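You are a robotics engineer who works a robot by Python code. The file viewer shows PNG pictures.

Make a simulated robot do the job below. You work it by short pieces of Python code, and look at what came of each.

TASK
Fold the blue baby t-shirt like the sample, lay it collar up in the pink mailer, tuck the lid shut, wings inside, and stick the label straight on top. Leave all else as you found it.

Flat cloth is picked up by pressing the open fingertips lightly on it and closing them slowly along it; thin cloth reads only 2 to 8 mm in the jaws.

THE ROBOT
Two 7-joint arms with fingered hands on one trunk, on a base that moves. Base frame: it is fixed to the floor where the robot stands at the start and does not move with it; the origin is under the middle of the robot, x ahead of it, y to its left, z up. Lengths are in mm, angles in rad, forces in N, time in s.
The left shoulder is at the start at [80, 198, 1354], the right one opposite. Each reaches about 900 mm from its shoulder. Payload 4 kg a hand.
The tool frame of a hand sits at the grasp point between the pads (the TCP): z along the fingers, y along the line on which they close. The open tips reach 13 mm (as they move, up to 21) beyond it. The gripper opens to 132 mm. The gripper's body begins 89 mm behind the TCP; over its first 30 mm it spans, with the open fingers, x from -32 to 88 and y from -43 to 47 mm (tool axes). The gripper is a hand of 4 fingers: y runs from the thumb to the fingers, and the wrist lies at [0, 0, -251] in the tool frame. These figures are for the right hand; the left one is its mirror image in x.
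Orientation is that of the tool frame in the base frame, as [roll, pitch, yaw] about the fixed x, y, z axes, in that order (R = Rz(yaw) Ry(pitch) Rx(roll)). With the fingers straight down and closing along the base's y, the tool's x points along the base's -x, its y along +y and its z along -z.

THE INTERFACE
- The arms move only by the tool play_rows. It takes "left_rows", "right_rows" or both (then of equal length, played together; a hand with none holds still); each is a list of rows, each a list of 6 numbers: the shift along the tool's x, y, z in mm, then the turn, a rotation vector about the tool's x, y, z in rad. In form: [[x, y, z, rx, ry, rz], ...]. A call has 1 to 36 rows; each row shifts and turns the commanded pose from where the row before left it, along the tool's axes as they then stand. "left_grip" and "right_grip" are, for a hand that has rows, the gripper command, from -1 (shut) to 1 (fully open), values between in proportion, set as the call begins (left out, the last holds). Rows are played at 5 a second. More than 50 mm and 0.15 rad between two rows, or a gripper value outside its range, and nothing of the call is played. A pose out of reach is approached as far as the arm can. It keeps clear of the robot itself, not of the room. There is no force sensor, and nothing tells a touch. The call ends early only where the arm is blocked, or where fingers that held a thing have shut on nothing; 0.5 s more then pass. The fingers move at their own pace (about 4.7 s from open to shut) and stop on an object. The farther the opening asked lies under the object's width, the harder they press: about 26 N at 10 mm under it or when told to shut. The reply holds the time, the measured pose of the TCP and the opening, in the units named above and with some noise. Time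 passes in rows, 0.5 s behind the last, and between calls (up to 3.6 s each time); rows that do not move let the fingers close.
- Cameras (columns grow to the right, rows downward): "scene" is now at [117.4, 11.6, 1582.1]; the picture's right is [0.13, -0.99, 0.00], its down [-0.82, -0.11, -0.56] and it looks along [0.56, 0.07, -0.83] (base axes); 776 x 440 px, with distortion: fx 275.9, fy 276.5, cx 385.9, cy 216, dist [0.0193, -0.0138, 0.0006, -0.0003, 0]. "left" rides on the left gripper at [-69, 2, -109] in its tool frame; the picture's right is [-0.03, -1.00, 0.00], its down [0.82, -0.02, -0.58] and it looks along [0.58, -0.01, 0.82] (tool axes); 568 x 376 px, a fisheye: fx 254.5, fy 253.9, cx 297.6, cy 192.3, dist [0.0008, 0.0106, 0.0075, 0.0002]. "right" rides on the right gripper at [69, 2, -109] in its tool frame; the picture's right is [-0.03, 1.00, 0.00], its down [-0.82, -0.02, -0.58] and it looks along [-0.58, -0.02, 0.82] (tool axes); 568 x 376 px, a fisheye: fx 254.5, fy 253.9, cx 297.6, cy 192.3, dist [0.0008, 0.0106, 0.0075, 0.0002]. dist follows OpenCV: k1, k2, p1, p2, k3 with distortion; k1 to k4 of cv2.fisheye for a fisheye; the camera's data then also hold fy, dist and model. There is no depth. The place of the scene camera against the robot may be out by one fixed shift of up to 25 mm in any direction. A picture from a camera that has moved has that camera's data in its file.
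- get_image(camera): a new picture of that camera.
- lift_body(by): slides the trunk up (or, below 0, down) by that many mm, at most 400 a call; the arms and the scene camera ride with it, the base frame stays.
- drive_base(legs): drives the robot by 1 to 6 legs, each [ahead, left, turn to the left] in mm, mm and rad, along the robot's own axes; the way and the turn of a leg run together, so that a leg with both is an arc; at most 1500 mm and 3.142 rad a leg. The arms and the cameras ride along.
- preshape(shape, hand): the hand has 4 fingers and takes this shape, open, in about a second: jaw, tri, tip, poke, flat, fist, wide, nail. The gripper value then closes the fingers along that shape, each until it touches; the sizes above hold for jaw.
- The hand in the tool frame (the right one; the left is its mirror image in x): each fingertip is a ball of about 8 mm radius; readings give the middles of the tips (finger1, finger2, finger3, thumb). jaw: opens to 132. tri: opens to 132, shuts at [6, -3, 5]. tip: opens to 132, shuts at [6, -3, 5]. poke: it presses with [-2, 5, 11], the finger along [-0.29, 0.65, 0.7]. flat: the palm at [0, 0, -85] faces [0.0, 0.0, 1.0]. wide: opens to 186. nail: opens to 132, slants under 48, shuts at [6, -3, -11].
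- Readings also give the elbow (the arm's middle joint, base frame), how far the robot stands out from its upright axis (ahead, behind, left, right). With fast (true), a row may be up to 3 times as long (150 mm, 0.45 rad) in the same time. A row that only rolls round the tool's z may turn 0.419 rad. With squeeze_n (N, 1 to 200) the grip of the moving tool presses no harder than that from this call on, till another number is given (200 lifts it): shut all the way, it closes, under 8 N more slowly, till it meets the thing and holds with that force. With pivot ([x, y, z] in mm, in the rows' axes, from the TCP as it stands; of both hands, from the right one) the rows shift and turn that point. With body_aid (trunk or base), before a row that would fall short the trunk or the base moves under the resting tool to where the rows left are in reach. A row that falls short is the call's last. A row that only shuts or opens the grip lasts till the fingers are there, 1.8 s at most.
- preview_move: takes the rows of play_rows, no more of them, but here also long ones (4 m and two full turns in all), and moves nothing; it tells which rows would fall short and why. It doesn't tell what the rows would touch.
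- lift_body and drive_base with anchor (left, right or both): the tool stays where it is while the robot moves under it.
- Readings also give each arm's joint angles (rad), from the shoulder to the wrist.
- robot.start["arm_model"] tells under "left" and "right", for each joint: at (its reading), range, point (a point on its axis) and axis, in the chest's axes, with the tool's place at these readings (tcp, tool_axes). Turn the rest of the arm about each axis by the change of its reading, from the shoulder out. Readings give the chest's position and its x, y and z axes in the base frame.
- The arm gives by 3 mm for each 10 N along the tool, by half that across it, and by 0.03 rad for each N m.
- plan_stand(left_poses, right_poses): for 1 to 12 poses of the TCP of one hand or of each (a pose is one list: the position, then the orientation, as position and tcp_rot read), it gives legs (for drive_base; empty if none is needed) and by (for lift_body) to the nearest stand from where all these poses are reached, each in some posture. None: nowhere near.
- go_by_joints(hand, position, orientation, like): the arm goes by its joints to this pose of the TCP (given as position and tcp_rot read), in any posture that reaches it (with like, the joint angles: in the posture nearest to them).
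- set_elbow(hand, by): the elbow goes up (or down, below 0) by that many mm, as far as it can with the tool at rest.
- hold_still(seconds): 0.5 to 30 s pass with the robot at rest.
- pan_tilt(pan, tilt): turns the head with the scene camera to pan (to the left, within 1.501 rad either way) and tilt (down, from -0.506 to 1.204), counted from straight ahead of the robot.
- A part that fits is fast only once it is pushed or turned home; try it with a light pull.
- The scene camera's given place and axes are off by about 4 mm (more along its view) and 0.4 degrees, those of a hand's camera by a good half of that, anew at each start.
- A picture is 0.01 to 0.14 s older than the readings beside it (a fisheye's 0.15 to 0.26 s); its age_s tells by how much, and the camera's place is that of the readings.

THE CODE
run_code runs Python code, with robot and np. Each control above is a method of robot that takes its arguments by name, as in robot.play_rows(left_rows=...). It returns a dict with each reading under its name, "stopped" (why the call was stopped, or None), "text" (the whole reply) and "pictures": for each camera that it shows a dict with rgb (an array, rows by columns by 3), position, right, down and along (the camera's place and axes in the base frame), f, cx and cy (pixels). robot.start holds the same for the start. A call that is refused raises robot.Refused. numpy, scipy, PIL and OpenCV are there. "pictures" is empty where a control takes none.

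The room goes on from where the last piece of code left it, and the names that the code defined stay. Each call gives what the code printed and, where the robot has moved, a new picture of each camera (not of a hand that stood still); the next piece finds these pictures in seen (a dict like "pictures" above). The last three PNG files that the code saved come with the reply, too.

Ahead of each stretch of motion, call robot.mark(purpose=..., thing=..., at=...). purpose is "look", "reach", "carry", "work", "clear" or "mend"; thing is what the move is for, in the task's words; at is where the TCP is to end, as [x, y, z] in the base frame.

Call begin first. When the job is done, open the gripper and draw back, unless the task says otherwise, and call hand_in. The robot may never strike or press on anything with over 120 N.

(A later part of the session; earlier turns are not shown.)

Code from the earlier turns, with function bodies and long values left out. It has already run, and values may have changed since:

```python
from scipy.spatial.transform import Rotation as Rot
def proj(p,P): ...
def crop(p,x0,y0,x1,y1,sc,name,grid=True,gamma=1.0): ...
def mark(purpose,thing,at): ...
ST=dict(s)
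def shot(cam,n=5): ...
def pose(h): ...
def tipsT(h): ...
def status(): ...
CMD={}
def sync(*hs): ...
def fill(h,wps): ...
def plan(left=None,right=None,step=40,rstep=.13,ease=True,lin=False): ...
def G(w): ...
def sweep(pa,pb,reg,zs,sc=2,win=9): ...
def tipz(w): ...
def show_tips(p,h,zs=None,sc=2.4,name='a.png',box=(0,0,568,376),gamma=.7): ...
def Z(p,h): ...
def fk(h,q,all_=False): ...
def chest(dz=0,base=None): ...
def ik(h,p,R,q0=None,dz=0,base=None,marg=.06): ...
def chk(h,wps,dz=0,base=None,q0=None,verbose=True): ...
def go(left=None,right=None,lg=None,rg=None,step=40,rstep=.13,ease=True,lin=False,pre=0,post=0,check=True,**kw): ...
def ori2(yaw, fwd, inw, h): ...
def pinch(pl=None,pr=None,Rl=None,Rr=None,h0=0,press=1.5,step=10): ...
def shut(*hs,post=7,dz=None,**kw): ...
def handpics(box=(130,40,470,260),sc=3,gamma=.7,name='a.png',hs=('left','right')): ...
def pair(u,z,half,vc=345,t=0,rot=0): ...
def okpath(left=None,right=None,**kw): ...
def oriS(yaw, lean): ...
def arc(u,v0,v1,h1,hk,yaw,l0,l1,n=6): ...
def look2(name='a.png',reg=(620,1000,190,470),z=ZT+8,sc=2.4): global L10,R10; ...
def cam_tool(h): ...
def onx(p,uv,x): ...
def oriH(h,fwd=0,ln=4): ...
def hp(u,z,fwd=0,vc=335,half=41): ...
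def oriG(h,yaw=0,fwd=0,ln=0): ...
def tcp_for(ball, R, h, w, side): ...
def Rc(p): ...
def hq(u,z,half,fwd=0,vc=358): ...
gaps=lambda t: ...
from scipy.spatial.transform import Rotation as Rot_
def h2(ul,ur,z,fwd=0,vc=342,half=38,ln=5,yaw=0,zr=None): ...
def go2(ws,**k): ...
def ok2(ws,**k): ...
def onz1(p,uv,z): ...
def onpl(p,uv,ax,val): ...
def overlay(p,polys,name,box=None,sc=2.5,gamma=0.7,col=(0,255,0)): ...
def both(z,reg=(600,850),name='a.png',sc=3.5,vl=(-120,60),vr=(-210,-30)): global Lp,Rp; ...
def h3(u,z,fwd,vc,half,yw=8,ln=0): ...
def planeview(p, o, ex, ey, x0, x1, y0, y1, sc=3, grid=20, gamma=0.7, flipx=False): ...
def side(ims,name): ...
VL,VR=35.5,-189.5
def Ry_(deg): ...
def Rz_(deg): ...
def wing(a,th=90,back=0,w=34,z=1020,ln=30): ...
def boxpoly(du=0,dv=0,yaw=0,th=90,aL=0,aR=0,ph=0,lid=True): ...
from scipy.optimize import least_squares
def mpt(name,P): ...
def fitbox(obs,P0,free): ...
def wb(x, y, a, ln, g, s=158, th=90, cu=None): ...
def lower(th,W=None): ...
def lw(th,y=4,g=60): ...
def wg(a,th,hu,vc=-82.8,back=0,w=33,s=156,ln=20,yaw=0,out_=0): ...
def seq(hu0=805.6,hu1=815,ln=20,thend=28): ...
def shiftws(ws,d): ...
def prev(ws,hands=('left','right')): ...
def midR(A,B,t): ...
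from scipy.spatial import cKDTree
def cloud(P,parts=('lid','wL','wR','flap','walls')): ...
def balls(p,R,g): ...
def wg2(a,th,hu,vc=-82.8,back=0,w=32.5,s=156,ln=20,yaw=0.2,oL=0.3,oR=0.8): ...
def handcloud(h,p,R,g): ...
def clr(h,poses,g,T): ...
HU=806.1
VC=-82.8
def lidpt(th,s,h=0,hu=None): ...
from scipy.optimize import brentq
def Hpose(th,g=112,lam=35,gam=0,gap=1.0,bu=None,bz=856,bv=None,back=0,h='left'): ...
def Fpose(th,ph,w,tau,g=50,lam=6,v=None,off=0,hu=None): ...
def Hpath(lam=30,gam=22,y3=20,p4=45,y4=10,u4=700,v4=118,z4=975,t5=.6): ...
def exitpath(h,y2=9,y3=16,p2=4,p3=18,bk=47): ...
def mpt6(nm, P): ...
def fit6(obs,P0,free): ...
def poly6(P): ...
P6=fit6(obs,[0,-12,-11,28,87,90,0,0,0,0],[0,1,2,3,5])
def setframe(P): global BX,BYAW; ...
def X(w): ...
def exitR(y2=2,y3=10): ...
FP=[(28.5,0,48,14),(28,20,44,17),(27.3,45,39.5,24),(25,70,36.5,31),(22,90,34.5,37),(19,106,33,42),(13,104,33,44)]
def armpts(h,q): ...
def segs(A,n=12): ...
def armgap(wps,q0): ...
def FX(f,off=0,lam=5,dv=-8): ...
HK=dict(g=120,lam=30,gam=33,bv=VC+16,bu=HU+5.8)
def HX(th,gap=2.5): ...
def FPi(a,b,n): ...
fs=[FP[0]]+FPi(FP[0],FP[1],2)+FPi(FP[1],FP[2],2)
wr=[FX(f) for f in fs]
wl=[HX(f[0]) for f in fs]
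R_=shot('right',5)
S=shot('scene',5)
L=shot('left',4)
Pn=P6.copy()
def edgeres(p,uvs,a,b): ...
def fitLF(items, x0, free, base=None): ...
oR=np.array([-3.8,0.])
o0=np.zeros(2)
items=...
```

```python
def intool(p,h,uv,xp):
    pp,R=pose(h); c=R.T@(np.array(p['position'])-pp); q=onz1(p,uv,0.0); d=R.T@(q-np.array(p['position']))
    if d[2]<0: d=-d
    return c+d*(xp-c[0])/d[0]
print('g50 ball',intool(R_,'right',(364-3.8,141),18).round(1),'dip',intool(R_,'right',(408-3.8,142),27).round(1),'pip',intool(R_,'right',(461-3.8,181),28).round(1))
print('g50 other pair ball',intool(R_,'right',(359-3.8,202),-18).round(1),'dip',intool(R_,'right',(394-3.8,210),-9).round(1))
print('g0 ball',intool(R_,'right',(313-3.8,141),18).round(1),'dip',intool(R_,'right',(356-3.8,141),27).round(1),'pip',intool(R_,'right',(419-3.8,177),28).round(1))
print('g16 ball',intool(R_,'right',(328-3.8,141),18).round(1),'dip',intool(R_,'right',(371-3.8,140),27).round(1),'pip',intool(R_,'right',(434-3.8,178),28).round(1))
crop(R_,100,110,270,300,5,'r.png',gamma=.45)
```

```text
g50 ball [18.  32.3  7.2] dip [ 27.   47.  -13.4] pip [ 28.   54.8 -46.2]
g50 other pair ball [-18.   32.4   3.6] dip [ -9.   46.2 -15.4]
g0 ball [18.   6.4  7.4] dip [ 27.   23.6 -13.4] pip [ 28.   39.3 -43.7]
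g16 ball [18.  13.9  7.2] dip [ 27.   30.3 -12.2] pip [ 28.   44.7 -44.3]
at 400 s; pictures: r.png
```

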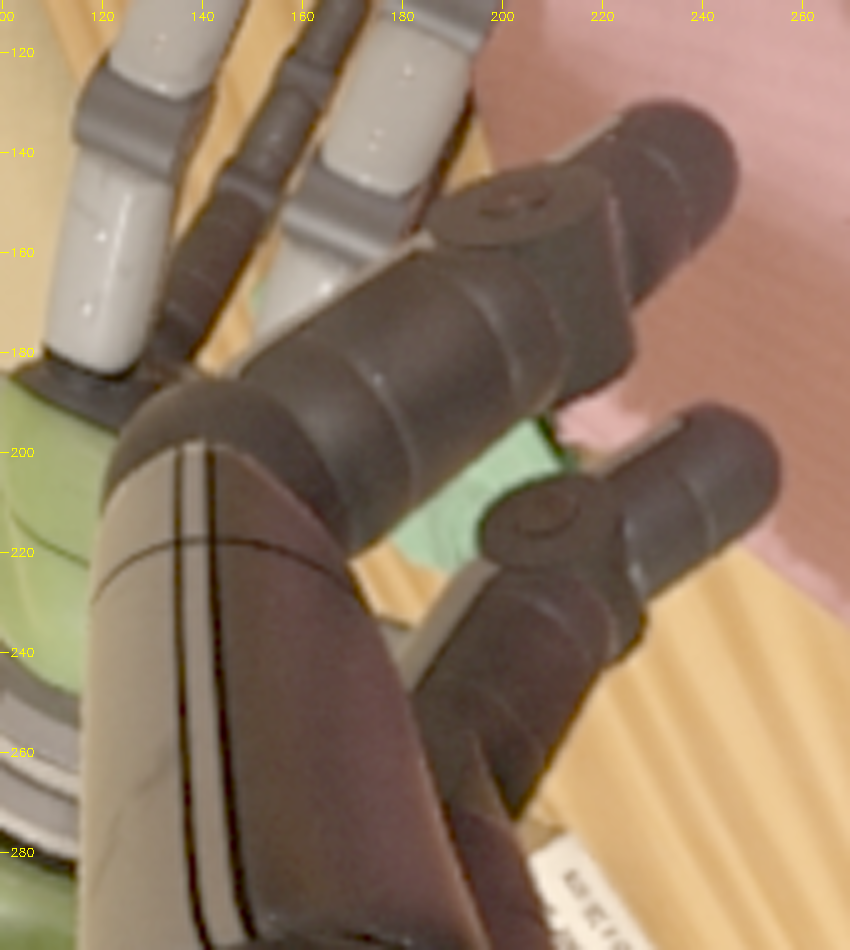

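```python
FL=56.3
def Tpose(th,ph,beta,L=12,gap=0,dv=8,lam=8,hu=None,over=0):
    hu=HU-1.0 if hu is None else hu
    f=np.radians(ph); P=lidpt(th,197+FL*np.cos(f)+1.0*np.sin(f),-FL*np.sin(f)+1.0*np.cos(f),hu)
    b=np.radians(beta); l=np.array([-np.cos(b),np.sin(b)]); m=np.array([np.sin(b),np.cos(b)])
    c=P-(8.3+gap-over)*m-L*l
    tau=130-beta; R=oriH('right',tau,0); bl=balls(np.zeros(3),R,-3); far=bl[np.argsort(-bl[:,0])[:2]].mean(0)
    C=np.array([c[0],VC+dv,c[1]]); p=C-far
    Qn=Rot.from_rotvec(np.array([m[0],0,m[1]])*np.radians(lam)).as_matrix(); P3=np.array([P[0],VC+dv,P[1]])
    return X((P3+Qn@(p-P3),Qn@R))
TP=[(20.5,2,121),(19.8,12,120),(20.2,30,116),(22.5,55,110),(24.5,80,101),(25,100,94),(25,110,91)]
wsT=[Tpose(*t) for t in TP]
print(wsT[0][1][:,2].round(2),wsT[-1][1][:,2].round(2))
sync('right'); p,R=CMD['right']; Q=Rz_(BYAW)
pre=Tpose(*TP[0],gap=7,L=9)
w1=(p+Q@np.array([-8,0,14.]),R); w2=(p+Q@np.array([-55,8,18.]),midR(R,pre[1],.6)); w3=(pre[0]+Q@np.array([-2,0,22.]),pre[1])
Pn=np.array([-1,-11,-11.2,20.5,87,88,2,0,0,0]); T2=cKDTree(cloud(Pn[:7]))
out=plan(right=[w1,w2,w3,pre],step=14)['right']; print(clr('right',out,50,T2),clr('right',out,0,T2))
print(okpath(right=[w1,w2,w3,pre]+wsT)[1][:300].split('\n')[0])
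chk('right',[pre]+wsT)
AL=armpts('left',ST['left_joint angles']); print(armgap([pre]+wsT,ST['right_joint angles'])[0], armgap([CMD['right']],ST['right_joint angles'])[0])
```

```text
[ 0.2  0.1 -1. ] [ 0.6 -0.  -0.8]
[7, 11, 12, 22, 35, 29, 17, 5, -3] [21, 26, 25, 21, 24, 24, 21, 12, 5]
every row is in reach
right [570.2 -49.4 958.6] err 0 0.00 [-0.75, -0.6, 1.35, 1.44, 1.91, 2.7, -0.16]
right [574.7 -49.8 952.4] err 0 0.00 [-0.74, -0.57, 1.31, 1.45, 1.93, 2.68, -0.15]
right [571.4 -49.2 939.6] err 0 0.00 [-0.76, -0.56, 1.23, 1.51, 1.96, 2.63, -0.1]
right [572.1 -49.3 922.3] err 0 0.00 [-0.81, -0.54, 1.09, 1.62, 1.99, 2.51, 0.01]
right [582.9 -51.5 906.8] err 0 0.00 [-0.84, -0.51, 0.94, 1.7, 2.02, 2.34, 0.14]
right [601.8 -55.2 893.7] err 0 0.00 [-0.89, -0.5, 0.8, 1.77, 2.02, 2.12, 0.3]
right [620.6 -59.  884.8] err 0 0.00 [-0.91, -0.48, 0.71, 1.79, 2.01, 1.94, 0.41]
right [630.6 -61.  882. ] err 0 0.00 [-0.91, -0.47, 0.67, 1.78, 2.01, 1.86, 0.46]
[133, 133, 134, 136, 138, 141, 144, 146] [140]
at 400 s; pictures: scene
```

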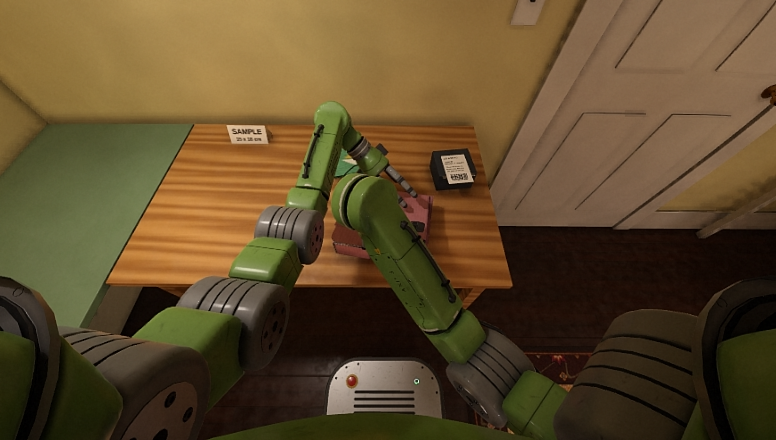

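```python
pre=Tpose(*TP[0],gap=9,L=6)
mark('reach','tuck flap of the pink mailer',pre[0])
r=go(right=[w1,w2,(pre[0]+Q@np.array([-3,0,14.]),pre[1]),pre],rg=-1,step=11)
R_=shot('right',6); S=shot('scene',5); L=shot('left',4)
overlay(R_,poly6(Pn),'r.png',sc=1.8,gamma=.7); overlay(S,poly6(Pn),'s.png',box=(300,150,480,300),sc=5); overlay(L,poly6(Pn),'l.png',sc=1.8,gamma=.7)
print(np.round(ST['right_fingertips'],1).tolist())
```

```text
right [570.3 -49.9 961.2] err [ 0.3 -0.2 -1. ] rot err 0.007 w 0.0
[[17.7, 6.5, 5.9], [-17.4, 7.2, 5.2], [-18.7, -5.5, 5.3], [18.2, -6.0, 6.6]]
at 403 s; pictures: scene, right, r.png, s.png, l.png
```

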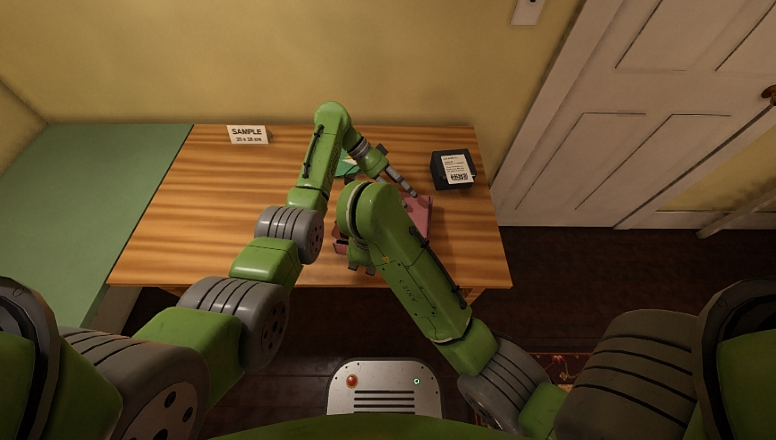

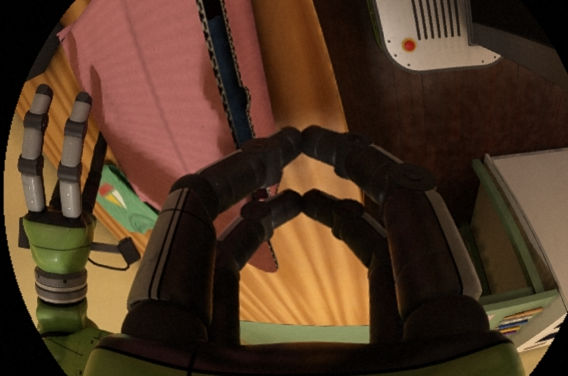

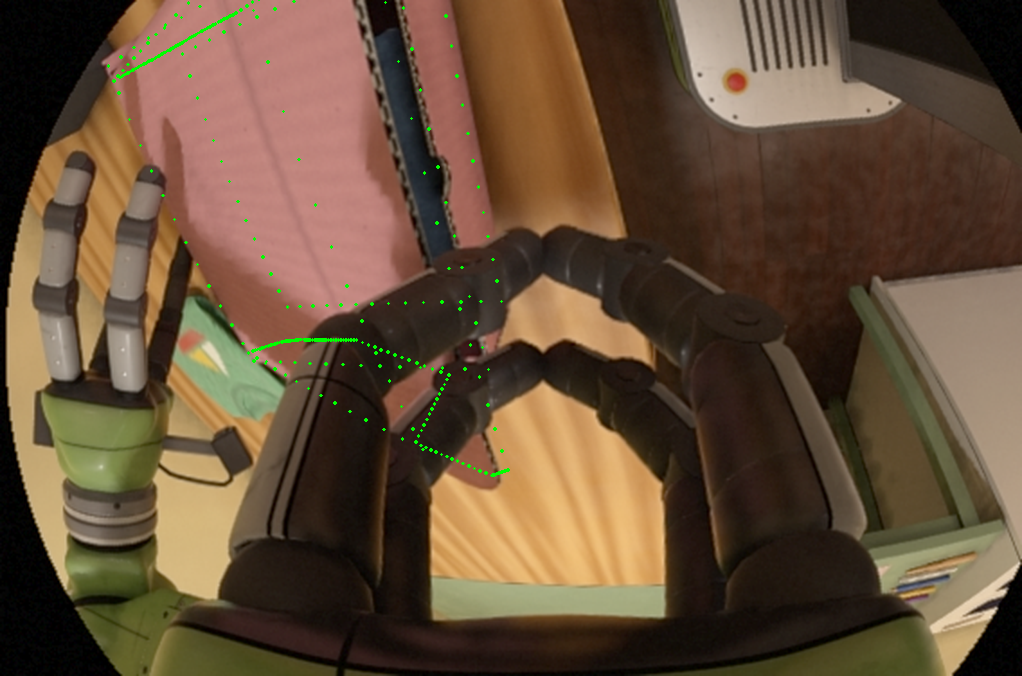

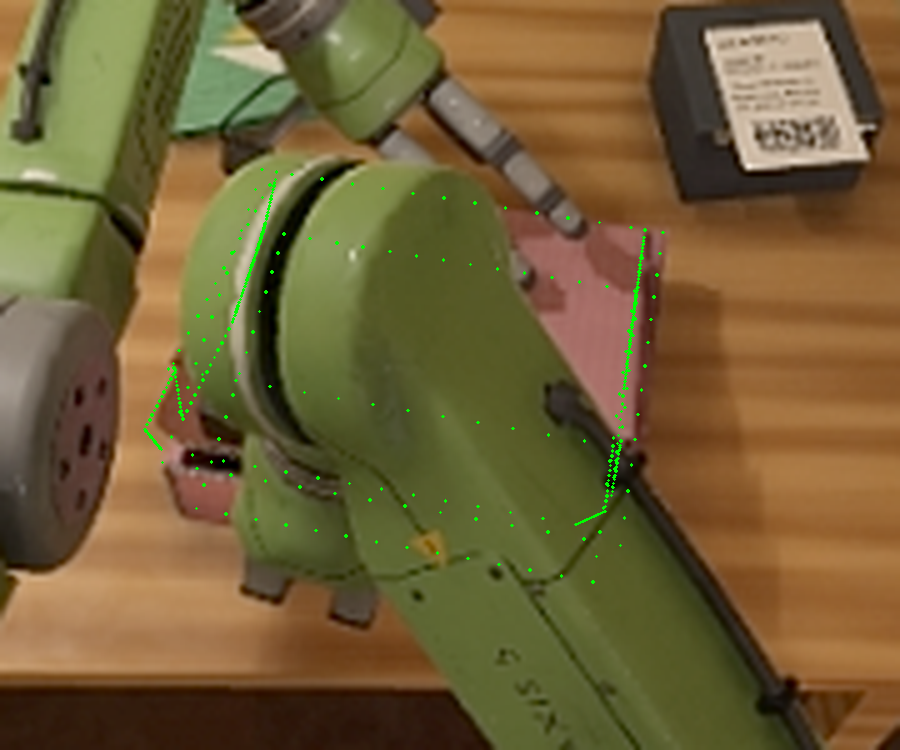

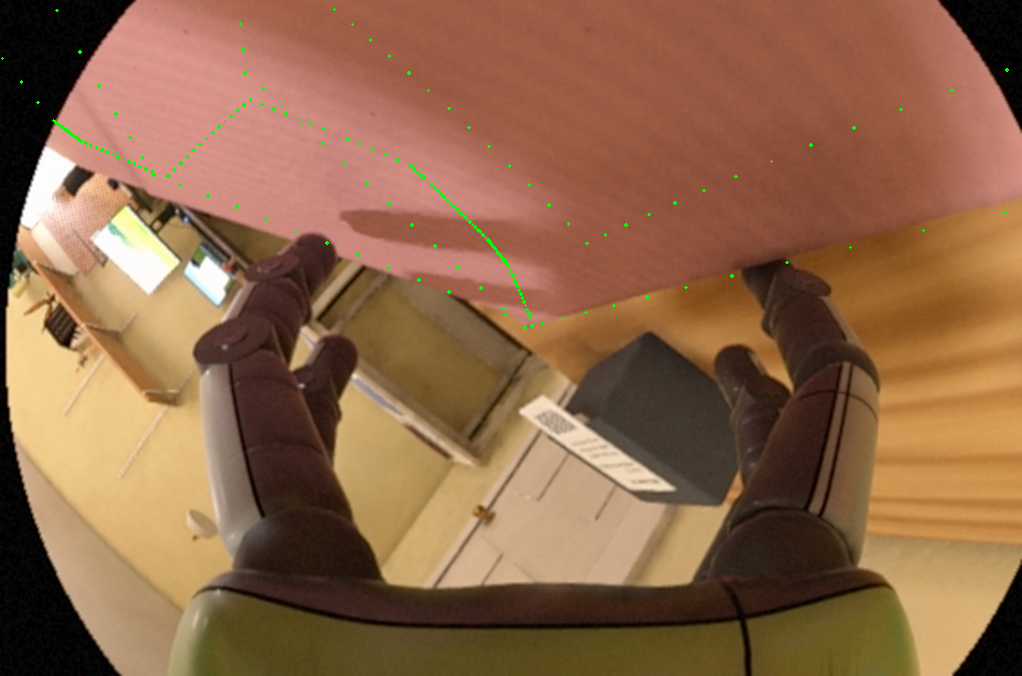

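```python
crop(R_,110,0,310,290,3.6,'r.png',gamma=.6); crop(L,0,20,200,160,5,'l.png',gamma=.7)
```

```text
at 403 s; pictures: r.png, l.png
```

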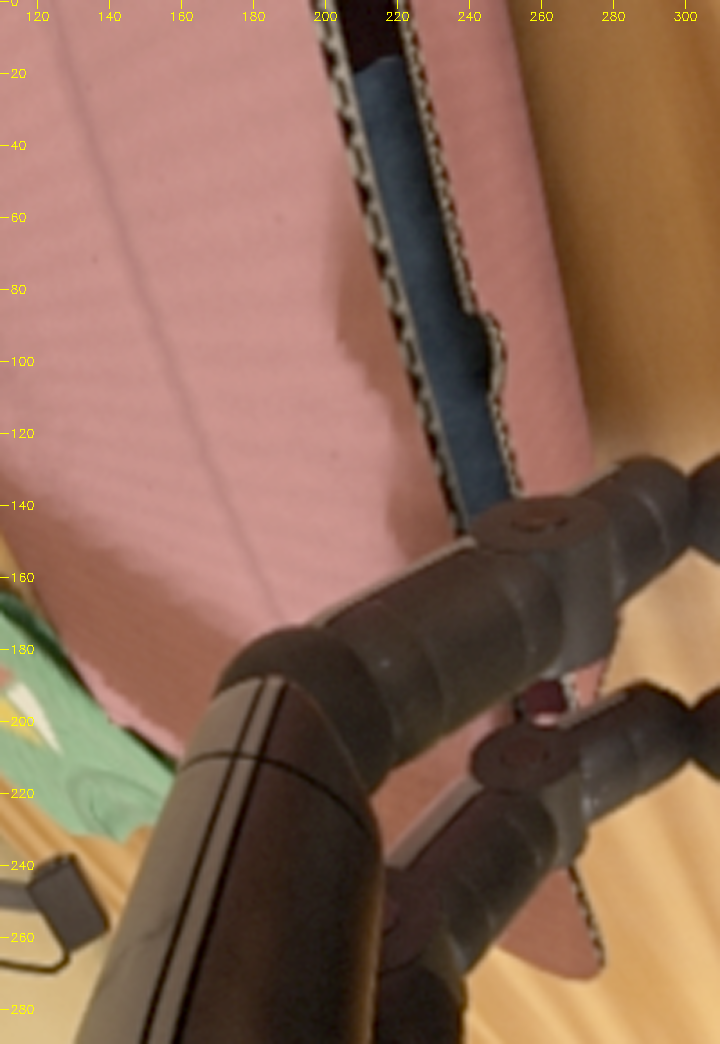

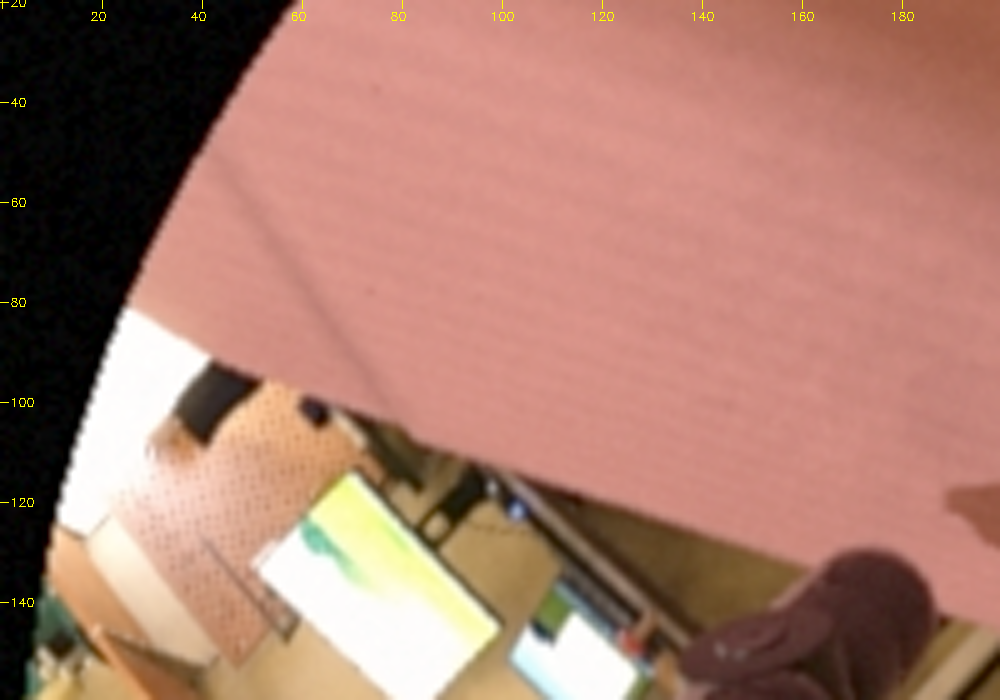

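```python
items=[(R_,'crease',(129,20),oR),(R_,'crease',(151,90),oR),(R_,'crease',(185,168),oR),(R_,'tip',(203,20),oR),(R_,'tip',(218,80),oR),(R_,'tip',(235,138),oR),(R_,'tip',(272,250),oR),(R_,'flapL',(253,264.5),oR),
(R_,'ftop',(227,20),oR),(R_,'ftop',(237,70),oR),(R_,'ftop',(252,132),oR),(R_,('box',(627.5,-77.5,866)),(244,98),oR),(R_,'lidL',(130,187),oR),
(L,'creaseR',(79,105),o0),(L,'crease',(50,62),o0),(L,'lidR',(140,125),o0),(L,'flapR',(42,91.5),o0),(L,'flapR',(27,81.5),o0),(L,'hinge',(330,170),o0),(L,'hinge',(500,127),o0)]
x=fitLF(items,[0.2,-13.1,-11.2,21,0,56.3,197],[0,1,2,3,4,5])
x=fitLF(items,[0.2,-13.1,-11.2,21,0,56.3,197],[0,1,2,3,4,5,6])
Pf=np.array([x[0],x[1],x[2],x[3],87,88,x[4],0,0,0])
pp,R=pose('right')
a=R.T@(mpt6(('flap',32,x[5]),Pf)-pp); b=R.T@(mpt6(('flap',-186,x[5]),Pf)-pp)
for xx in (18,-18): print((a+(b-a)*(xx-a[0])/(b[0]-a[0])).round(1))
print(intool(R_,'right',np.array((235,138))+oR,18), (a+(b-a)*0.5))
```

```text
[-0.9, -11.6, -10.8, 22.9, 2.8, 55.7, 197.0] [-1.3, -2.8, -1.4, 0.4, -0.1, 0.1, -0.6, 1.9, -1.0, -2.3, -2.5, 2.8, 3.1, -1.2, 1.7, 3.5, -3.0, 3.4, -1.8, 2.0, 2.9, 3.8]
[-1.3, -11.7, -11.0, 22.9, 2.5, 55.4, 195.3] [-0.8, -2.2, -0.7, 0.1, -0.2, 0.2, -0.2, 1.7, -1.7, -2.7, -2.7, 3.2, 3.2, -1.1, 2.8, 3.5, -1.6, 3.1, -1.9, 1.9, 2.4, 3.5]
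[ 18.  -29.9   0.6]
[-18.  -26.3   4.7]
[ 18.  -34.9  15.1] [  5.9 -28.7   2. ]
at 403 s; pictures: none, as the robot has not moved
```

```python
setframe(Pf); FL=55.7
c0=Tpose(22.9,2.5,121,L=11,gap=0.3,hu=HU)
a=c0[1].T@(mpt6(('flap',-77+8,x[5]),Pf)-c0[0]); print('tip in tool at contact',a.round(1))
fs=[(22.9,2.5,121,11,0.3,0),(22.2,5,121,11,0,1.5),(21.8,10,120,11,0,2.5),(21.6,18,119,11,0,2.5),(21.6,28,117,11,0,2.5)]
wr=[Tpose(t,f,b,L=L_,gap=g_,over=o,hu=HU) for t,f,b,L_,g_,o in fs]
mark('work','tuck flap of the pink mailer',wr[-1][0])
r=go(right=wr,step=4,rstep=.04)
R_=shot('right',6); S=shot('scene',5); L=shot('left',4)
Pn=Pf.copy(); Pn[3]=21.6; Pn[6]=28
overlay(R_,poly6(Pn),'r.png',sc=1.8,gamma=.7); overlay(S,poly6(Pn),'s.png',box=(300,150,480,300),sc=5); overlay(L,poly6(Pn),'l.png',sc=1.8,gamma=.7)
print(np.round(ST['right_fingertips'],1).tolist()); status()
```

```text
hinge centre [ 825.4 -108.   867. ] yaw -11.0
tip in tool at contact [  0.1 -19.9   2.8]
right [574.8 -48.8 930.3] err [-1.  1.  0.] rot err 0.006 w 0.0
[[17.9, 5.4, 5.2], [-17.6, 10.0, 4.7], [-18.4, 1.4, 1.3], [18.3, -4.1, 4.4]]
left [ 795.6 -126.8  904. ] x [0.55, -0.71, 0.43] z [-0.24, -0.64, -0.73] w 120.7 jaw q [-0.14, 0.62, 0.35, 0.7, 1.56, -2.26, -1.54]
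right [574.8 -48.8 930.3] x [-0.25, -0.96, -0.13] z [0.25, 0.06, -0.97] w 0.0 jaw q [-0.79, -0.61, 1.22, 1.53, 2.04, 2.47, 0.04]
base [213.1 -85.7] -0.002 chest z 1292.8 t 406.5
at 406 s; pictures: scene, right, r.png, s.png, l.png
```

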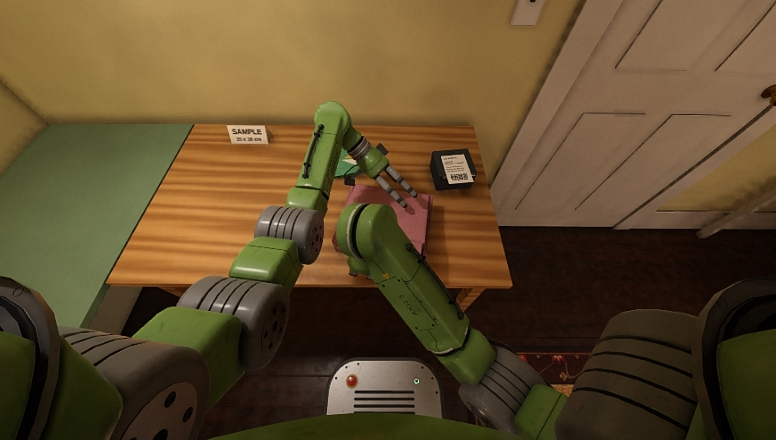

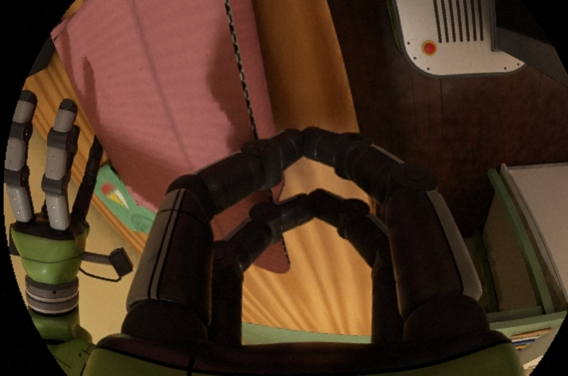

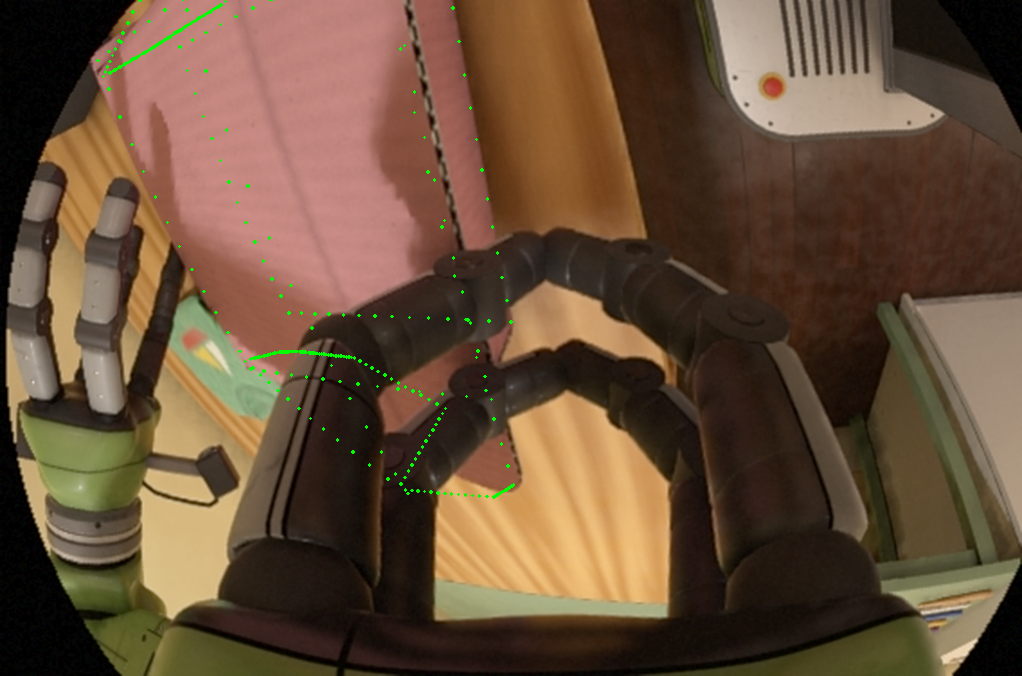

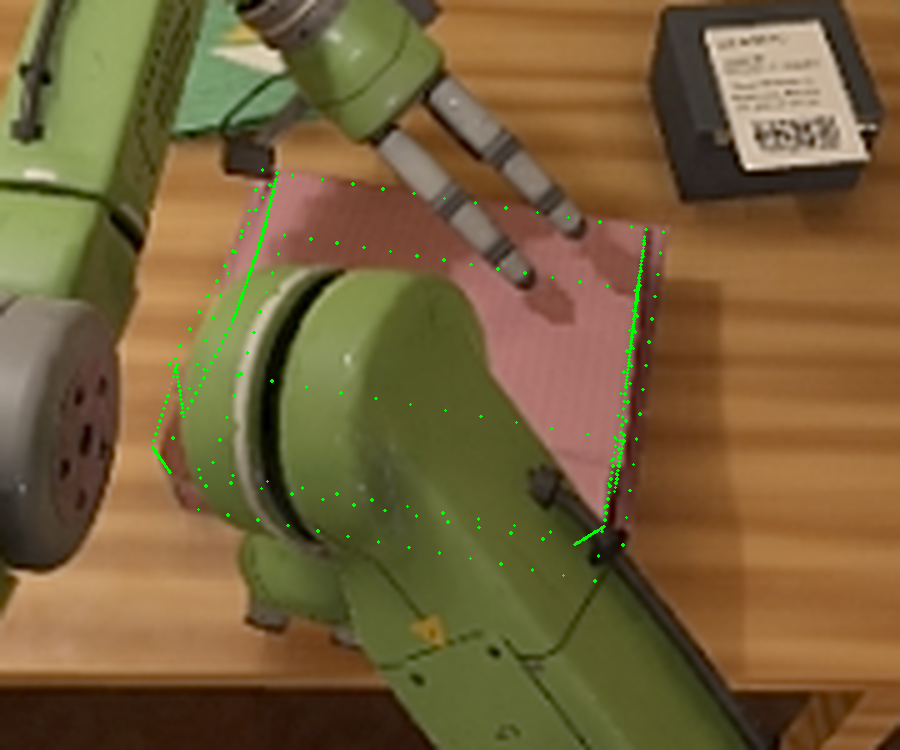

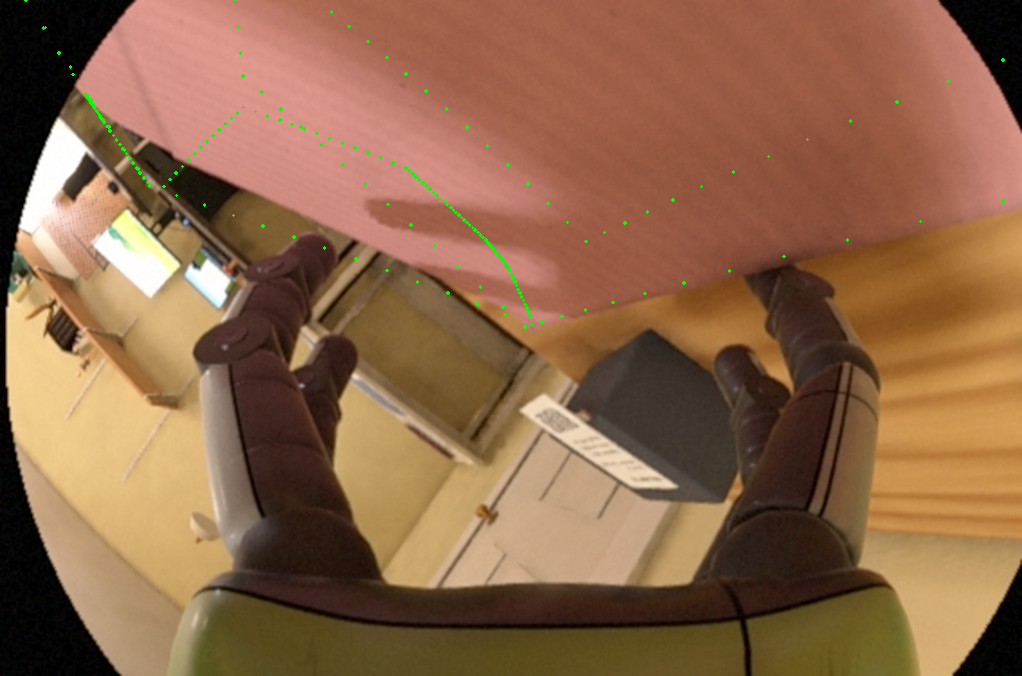

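```python
crop(R_,110,0,310,290,3.6,'r.png',gamma=.6); crop(L,20,0,220,160,5,'l.png',gamma=.7)
```

```text
at 406 s; pictures: r.png, l.png
```

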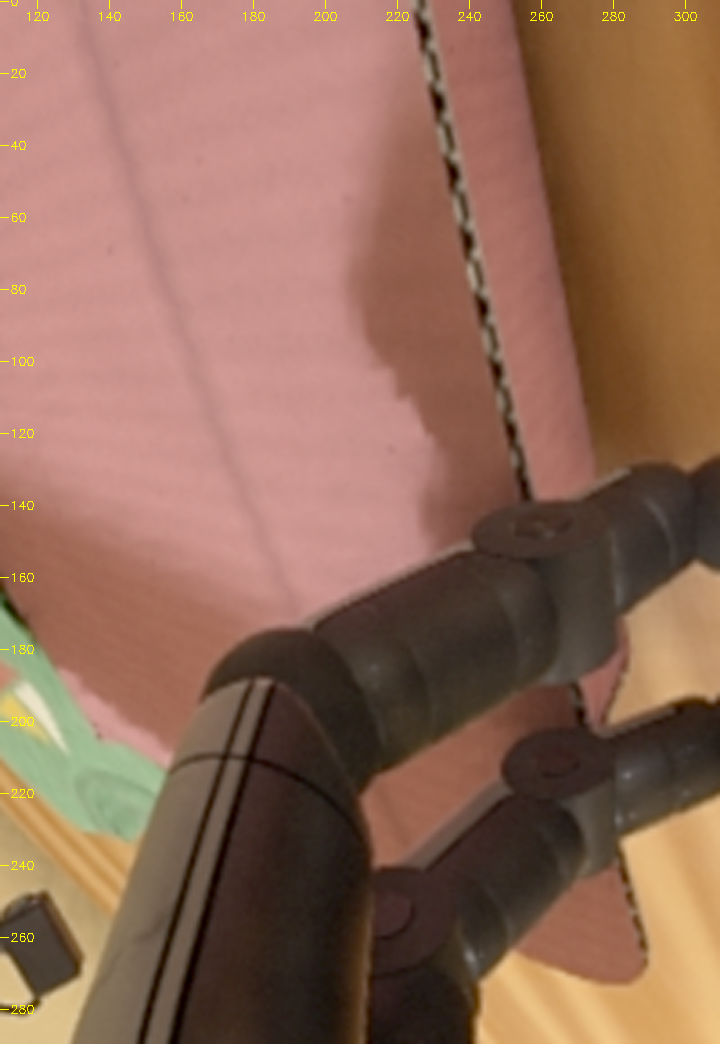

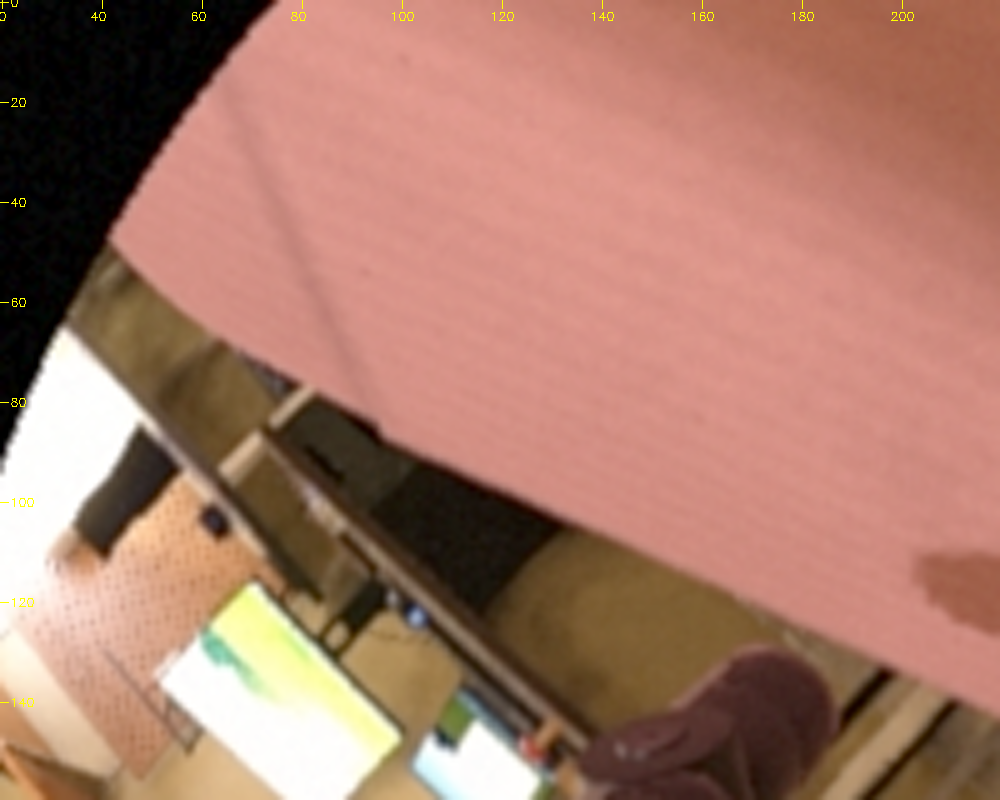

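```python
items=[(R_,'crease',(136,20),oR),(R_,'crease',(161,90),oR),(R_,'crease',(189,165),oR),(R_,'tip',(229.5,20),oR),(R_,'tip',(241.5,80),oR),(R_,'tip',(255,134),oR),(R_,'tip',(285,250),oR),(R_,'flapL',(260,266.5),oR),(R_,'lidL',(130,189),oR),
(L,'creaseR',(95.5,87),o0),(L,'crease',(72,35),o0),(L,'lidR',(150,112.5),o0),(L,'flapR',(63,67),o0),(L,'flapR',(82,77.5),o0),(L,'hinge',(330,173),o0),(L,'hinge',(500,130),o0)]
x=fitLF(items,[0.2,-13.1,-11.2,16,3,55.7,197],[0,1,2,3,4])
Pf=np.array([x[0],x[1],x[2],x[3],87,88,x[4],0,0,0])
pp,R=pose('right')
a=R.T@(mpt6(('flap',32,x[5]),Pf)-pp); b=R.T@(mpt6(('flap',-186,x[5]),Pf)-pp)
for xx in (18,-18): print((a+(b-a)*(xx-a[0])/(b[0]-a[0])).round(1))
print(np.round(ST['left_fingertips'],1).tolist())
```

```text
[1.7, -11.4, -10.7, 16.6, 4.8, 55.7, 197.0] [-2.6, -0.3, -2.0, 1.1, -0.2, 0.3, -1.0, 1.2, -5.8, -1.2, 1.4, -4.2, 1.4, -0.5, -0.0, 1.4, 1.9]
[ 18.  -19.1  -2.4]
[-18.  -15.7   1.6]
[[-17.5, 68.4, 6.4], [18.2, 67.1, 5.0], [18.6, -67.9, 4.7], [-17.5, -68.3, 5.2]]
at 406 s; pictures: none, as the robot has not moved
```

```python
Pf2=Pf.copy(); Pf2[0]=1.0; Pf2[2]=-10.8; setframe(Pf2)
print('left far ball local',(Rz_(-BYAW)@(tipsT('left')[3]-BX)).round(1), 'cmd',(Rz_(-BYAW)@(balls(*CMD['left'],120)[3]-BX)).round(1))
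def phw(th,a=202.5):
    t=np.radians(th); f=lambda al:(a-197*np.cos(t))*np.sin(al)+(-1-197*np.sin(t))*np.cos(al)+1.5
    al=brentq(f,-0.5,1.7); wc=(a-197*np.cos(t))*np.cos(al)+(1+197*np.sin(t))*np.sin(al)
    return np.degrees(al)+th,wc
for th in (0.3,.5,1,1.5,2,3,4,6,8,10,12,14,16,17): print(th,np.round(phw(th),1))
bl=(Rz_(-BYAW)@(balls(*CMD['left'],120)[3]-BX))
HK=dict(g=120,lam=30,gam=33,bv=VC+bl[1],bu=HU+bl[0])
def FX(f,off=0,lam=6,dv=8,g=70):
    p,R=Fpose(*f,g=g,lam=0,v=VC+dv,off=off,hu=HU)
    bl=balls(p,R,g); m=bl[np.argsort(bl[:,0])[:2]].mean(0)
    a=np.radians(f[1]-f[0]); nrm=np.array([-np.sin(a),0,np.cos(a)])
    Qn=Rot.from_rotvec(nrm*np.radians(-lam*np.clip((f[1]-f[0])/60,0,1))).as_matrix()
    return X((m+Qn@(p-m),Qn@R))
EP=[]
for th,tau in ((0.25,24),(.6,26),(1,28),(1.6,31),(2.5,34),(4,37),(6,39),(8,39),(11,39),(14,39),(17,39)):
    ph=phw(th)[0]; w=49-np.radians((ph-th)-(tau-24))*8
    EP.append((th,ph,w,tau))
for f in EP:
    P_=Pf2.copy(); P_[3]=f[0]; P_[6]=f[1]; Tt=cKDTree(cloud(P_[:7],('lid',)))
    b=balls(*FX(f),70); print(np.round(f,1),'far ball clr',(Tt.query(b[np.argsort(-b[:,0])[:2]])[0].min()-9.5).round(1), FX(f)[0].round())
wl=[HX(t,gap=0) for t in (20,12,6,0.8)]
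for w_ in wl[-1:]:
    P_=Pf2.copy(); P_[3]=0.5; Tt=cKDTree(cloud(P_[:7])); P,rr=handcloud('left',*w_,120); d=Tt.query(P)[0]-rr; print('H cam clr',d[-6:].min().round())
    TL=cKDTree(P); print(np.array(clr('right',[FX(f) for f in EP],70,TL))-12)
print(okpath(left=wl)[1][:200].split('\n')[0]); print(okpath(right=[FX(f) for f in EP])[1][:200].split('\n')[0])
q,_,_=ik('left',*wl[-1]); AL=armpts('left',q); print(AL[3].round(),armgap([FX(f) for f in EP],ST['right_joint angles'])[0])
```

```text
hinge centre [ 827.7 -107.4  867. ] yaw -10.8
left far ball local [  9.2  12.4 -10. ] cmd [  5.5  13.4 -11. ]
0.3 [5.7 5.7]
0.5 [12.6  6. ]
1 [27.5  6.9]
1.5 [39.   8.2]
2 [47.6  9.6]
3 [59.2 12.6]
4 [66.5 15.8]
6 [75.2 22.5]
8 [80.4 29.3]
10 [84.1 36.2]
12 [86.9 43.1]
14 [89.1 49.9]
16 [91.1 56.8]
17 [92.  60.3]
[ 0.2  4.  48.5 24. ] far ball clr 32.0 [624. -61. 896.]
[ 0.6 15.9 47.1 26. ] far ball clr 25.1 [624. -62. 889.]
[ 1.  27.5 45.9 28. ] far ball clr 19.0 [626. -63. 883.]
[ 1.6 40.9 44.5 31. ] far ball clr 14.1 [629. -64. 878.]
[ 2.5 54.1 43.2 34. ] far ball clr 10.8 [634. -66. 875.]
[ 4.  66.5 42.1 37. ] far ball clr 10.1 [639. -68. 877.]
[ 6.  75.2 41.4 39. ] far ball clr 11.5 [643. -68. 883.]
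[ 8.  80.4 41.  39. ] far ball clr 12.3 [646. -69. 889.]
[11.  85.5 40.7 39. ] far ball clr 14.3 [649. -69. 898.]
[14.  89.1 40.6 39. ] far ball clr 16.5 [651. -70. 908.]
[17.  92.  40.6 39. ] far ball clr 18.6 [654. -70. 918.]
H cam clr 49.0
[40 40 38 36 33 29 26 23 20 18 18]
every row is in reach
every row is in reach
[ 473.   68. 1030.] [92, 93, 95, 98, 102, 106, 107, 107, 107, 106, 105]
at 406 s; pictures: scene
```

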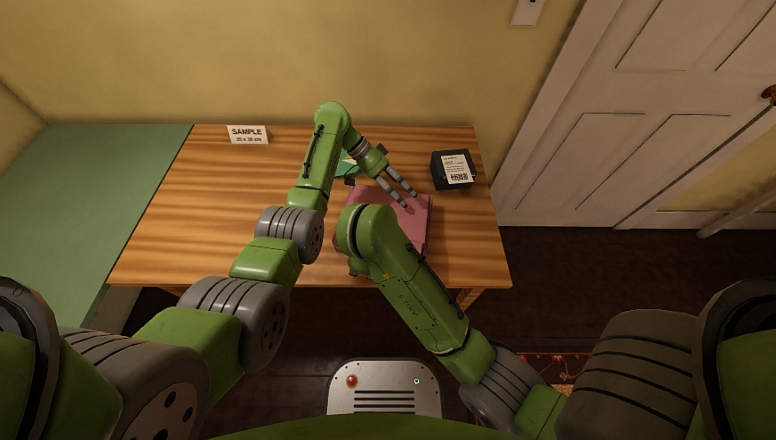

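```python
def Rx_(deg): return Rot_.from_rotvec([np.radians(deg),0,0]).as_matrix()
def FX(f,off=0,lam=16,dv=-8,g=66,hu=None):
    p,R=Fpose(*f,g=g,lam=0,v=VC+dv,off=off,hu=HU if hu is None else hu)
    bl=balls(p,R,g); m=bl[np.argsort(bl[:,0])[:2]].mean(0)
    R2=Rx_(lam)@R; b2=balls(np.zeros(3),R2,g); near=b2[np.argsort(b2[:,0])[:2]]; lo=near[np.argmin(near[:,2])]
    return X((m-lo,R2))
def HX(th,gap=2.5):
    k=np.clip(1-th/27.3,0,1); K=dict(HK); K['lam']=30+4*k; K['gam']=33-9*k
    return X(Hpose(th,gap=gap,**K))
EP=[]
for th,tau in ((0.25,24),(.6,26),(1,28),(1.6,31),(2.5,35),(4,39),(6,41),(8,41),(11,41),(14,41),(17,41)):
    ph=phw(th)[0]; w=50-np.radians((ph-th)-(tau-24))*8
    EP.append((th,ph,w,tau))
for f in EP:
    P_=Pf2.copy(); P_[3]=f[0]; P_[6]=f[1]; Tt=cKDTree(cloud(P_[:7],('lid',)))
    b=balls(*FX(f),66); H_=HX(f[0],2); TL=cKDTree(handcloud('left',*H_,120)[0])
    q,_,_=ik('left',*H_); AL=armpts('left',q)
    print(np.round(f,1),'far ball clr',(Tt.query(b[np.argsort(-b[:,0])[:2]])[0].min()-9.5).round(1),'hands',clr('right',[FX(f)],66,TL)[0]-10,'arms',armgap([FX(f)],ST['right_joint angles'])[0])
print([(Rz_(-BYAW)@(b-BX)).round().tolist() for b in balls(*FX(EP[0]),66)],[(Rz_(-BYAW)@(b-BX)).round().tolist() for b in balls(*HX(0.8,0),120)])
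wl=[HX(t,gap=0) for t in (20,12,6,0.8)]
P_=Pf2.copy(); P_[3]=0.5; Tt=cKDTree(cloud(P_[:7])); P,rr=handcloud('left',*wl[-1],120); d=Tt.query(P)[0]-rr; print('H cam clr',d[-6:].min().round())
print(okpath(left=wl)[1][:200].split('\n')[0]); print(okpath(right=[FX(f) for f in EP])[1][:200].split('\n')[0])
```

```text
[ 0.2  4.  49.5 24. ] far ball clr 29.0 hands 32 arms [145]
[ 0.6 15.9 48.1 26. ] far ball clr 21.8 hands 33 arms [147]
[ 1.  27.5 46.9 28. ] far ball clr 15.6 hands 32 arms [149]
[ 1.6 40.9 45.5 31. ] far ball clr 10.6 hands 31 arms [151]
[ 2.5 54.1 44.3 35. ] far ball clr 8.4 hands 30 arms [153]
[ 4.  66.5 43.4 39. ] far ball clr 8.5 hands 29 arms [154]
[ 6.  75.2 42.7 41. ] far ball clr 9.5 hands 28 arms [155]
[ 8.  80.4 42.3 41. ] far ball clr 10.2 hands 26 arms [155]
[11.  85.5 42.  41. ] far ball clr 12.0 hands 26 arms [155]
[14.  89.1 41.9 41. ] far ball clr 13.9 hands 27 arms [155]
[17.  92.  41.9 41. ] far ball clr 15.9 hands 28 arms [155]
[[-247.0, -8.0, 7.0], [-172.0, -17.0, 39.0], [-247.0, 27.0, 17.0], [-172.0, 17.0, 49.0]] [[-102.0, -68.0, 31.0], [21.0, -12.0, 9.0], [-117.0, -42.0, 11.0], [5.0, 13.0, -11.0]]
H cam clr 42.0
every row is in reach
every row is in reach
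at 406 s; pictures: scene
```

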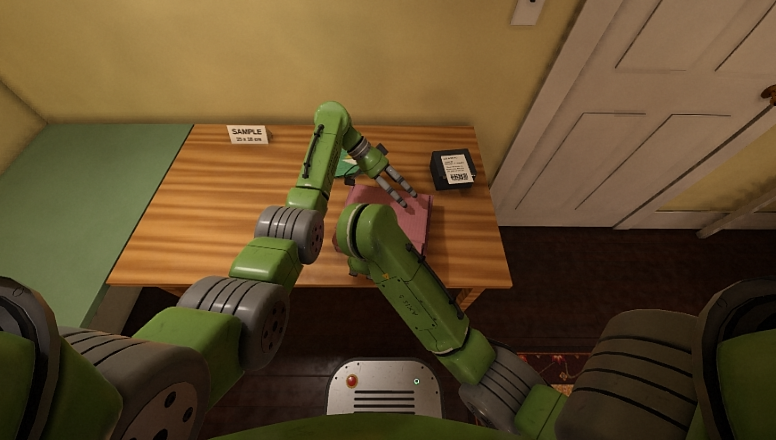

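```python
p,R=CMD['right']; Q=Rz_(BYAW)
hov=FX((1.2,3,50,24),off=9)
wr=[(p+Q@np.array([-14,0,6.]),R),(p+Q@np.array([-22,-2,12.]),midR(R,hov[1],.15)),(p+Q@np.array([-20,-4,12.]),midR(R,hov[1],.35)),(p+Q@np.array([-8,-6,8.]),midR(R,hov[1],.6)),(hov[0]+Q@np.array([-18,0,18.]),midR(R,hov[1],.85)),hov]
wl=[HX(22,0),HX(15,0),HX(8,0),HX(3,0),HX(1.2,0),HX(0.8,0)]
out=plan(wl,wr,step=10,rstep=.06); print(len(out['left']))
mark('work','lid of the pink mailer',hov[0])
r=go(left=wl,right=wr,rg=G(66),step=10,rstep=.06)
R_=shot('right',6); S=shot('scene',5); L=shot('left',4)
Pn=Pf2.copy(); Pn[3]=1.2; Pn[6]=3
overlay(R_,poly6(Pn),'r.png',sc=1.8,gamma=.7); overlay(S,poly6(Pn),'s.png',box=(300,150,480,300),sc=5); overlay(L,poly6(Pn),'l.png',sc=1.8,gamma=.7)
status()
```

```text
14
left [ 777.5 -123.3  882.1] err [ 2.1 -0.9  1.4] rot err 0.006 w 119.6
right [618.9 -63.9 912.3] err [-1.3  0.3 -0.8] rot err 0.007 w 67.8
left [ 777.5 -123.3  882.1] x [0.28, -0.78, 0.55] z [-0.0, -0.58, -0.82] w 119.6 jaw q [-0.18, 0.3, 0.44, 1.13, 1.34, -2.12, -1.81]
right [618.9 -63.9 912.3] x [-0.19, -0.94, -0.28] z [0.44, 0.17, -0.88] w 67.8 jaw q [-0.7, -0.58, 0.91, 1.79, 2.31, 2.02, 0.23]
base [213.  -85.7] -0.002 chest z 1292.8 t 409.8
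at 410 s; pictures: scene, right, left, r.png, s.png, l.png
```

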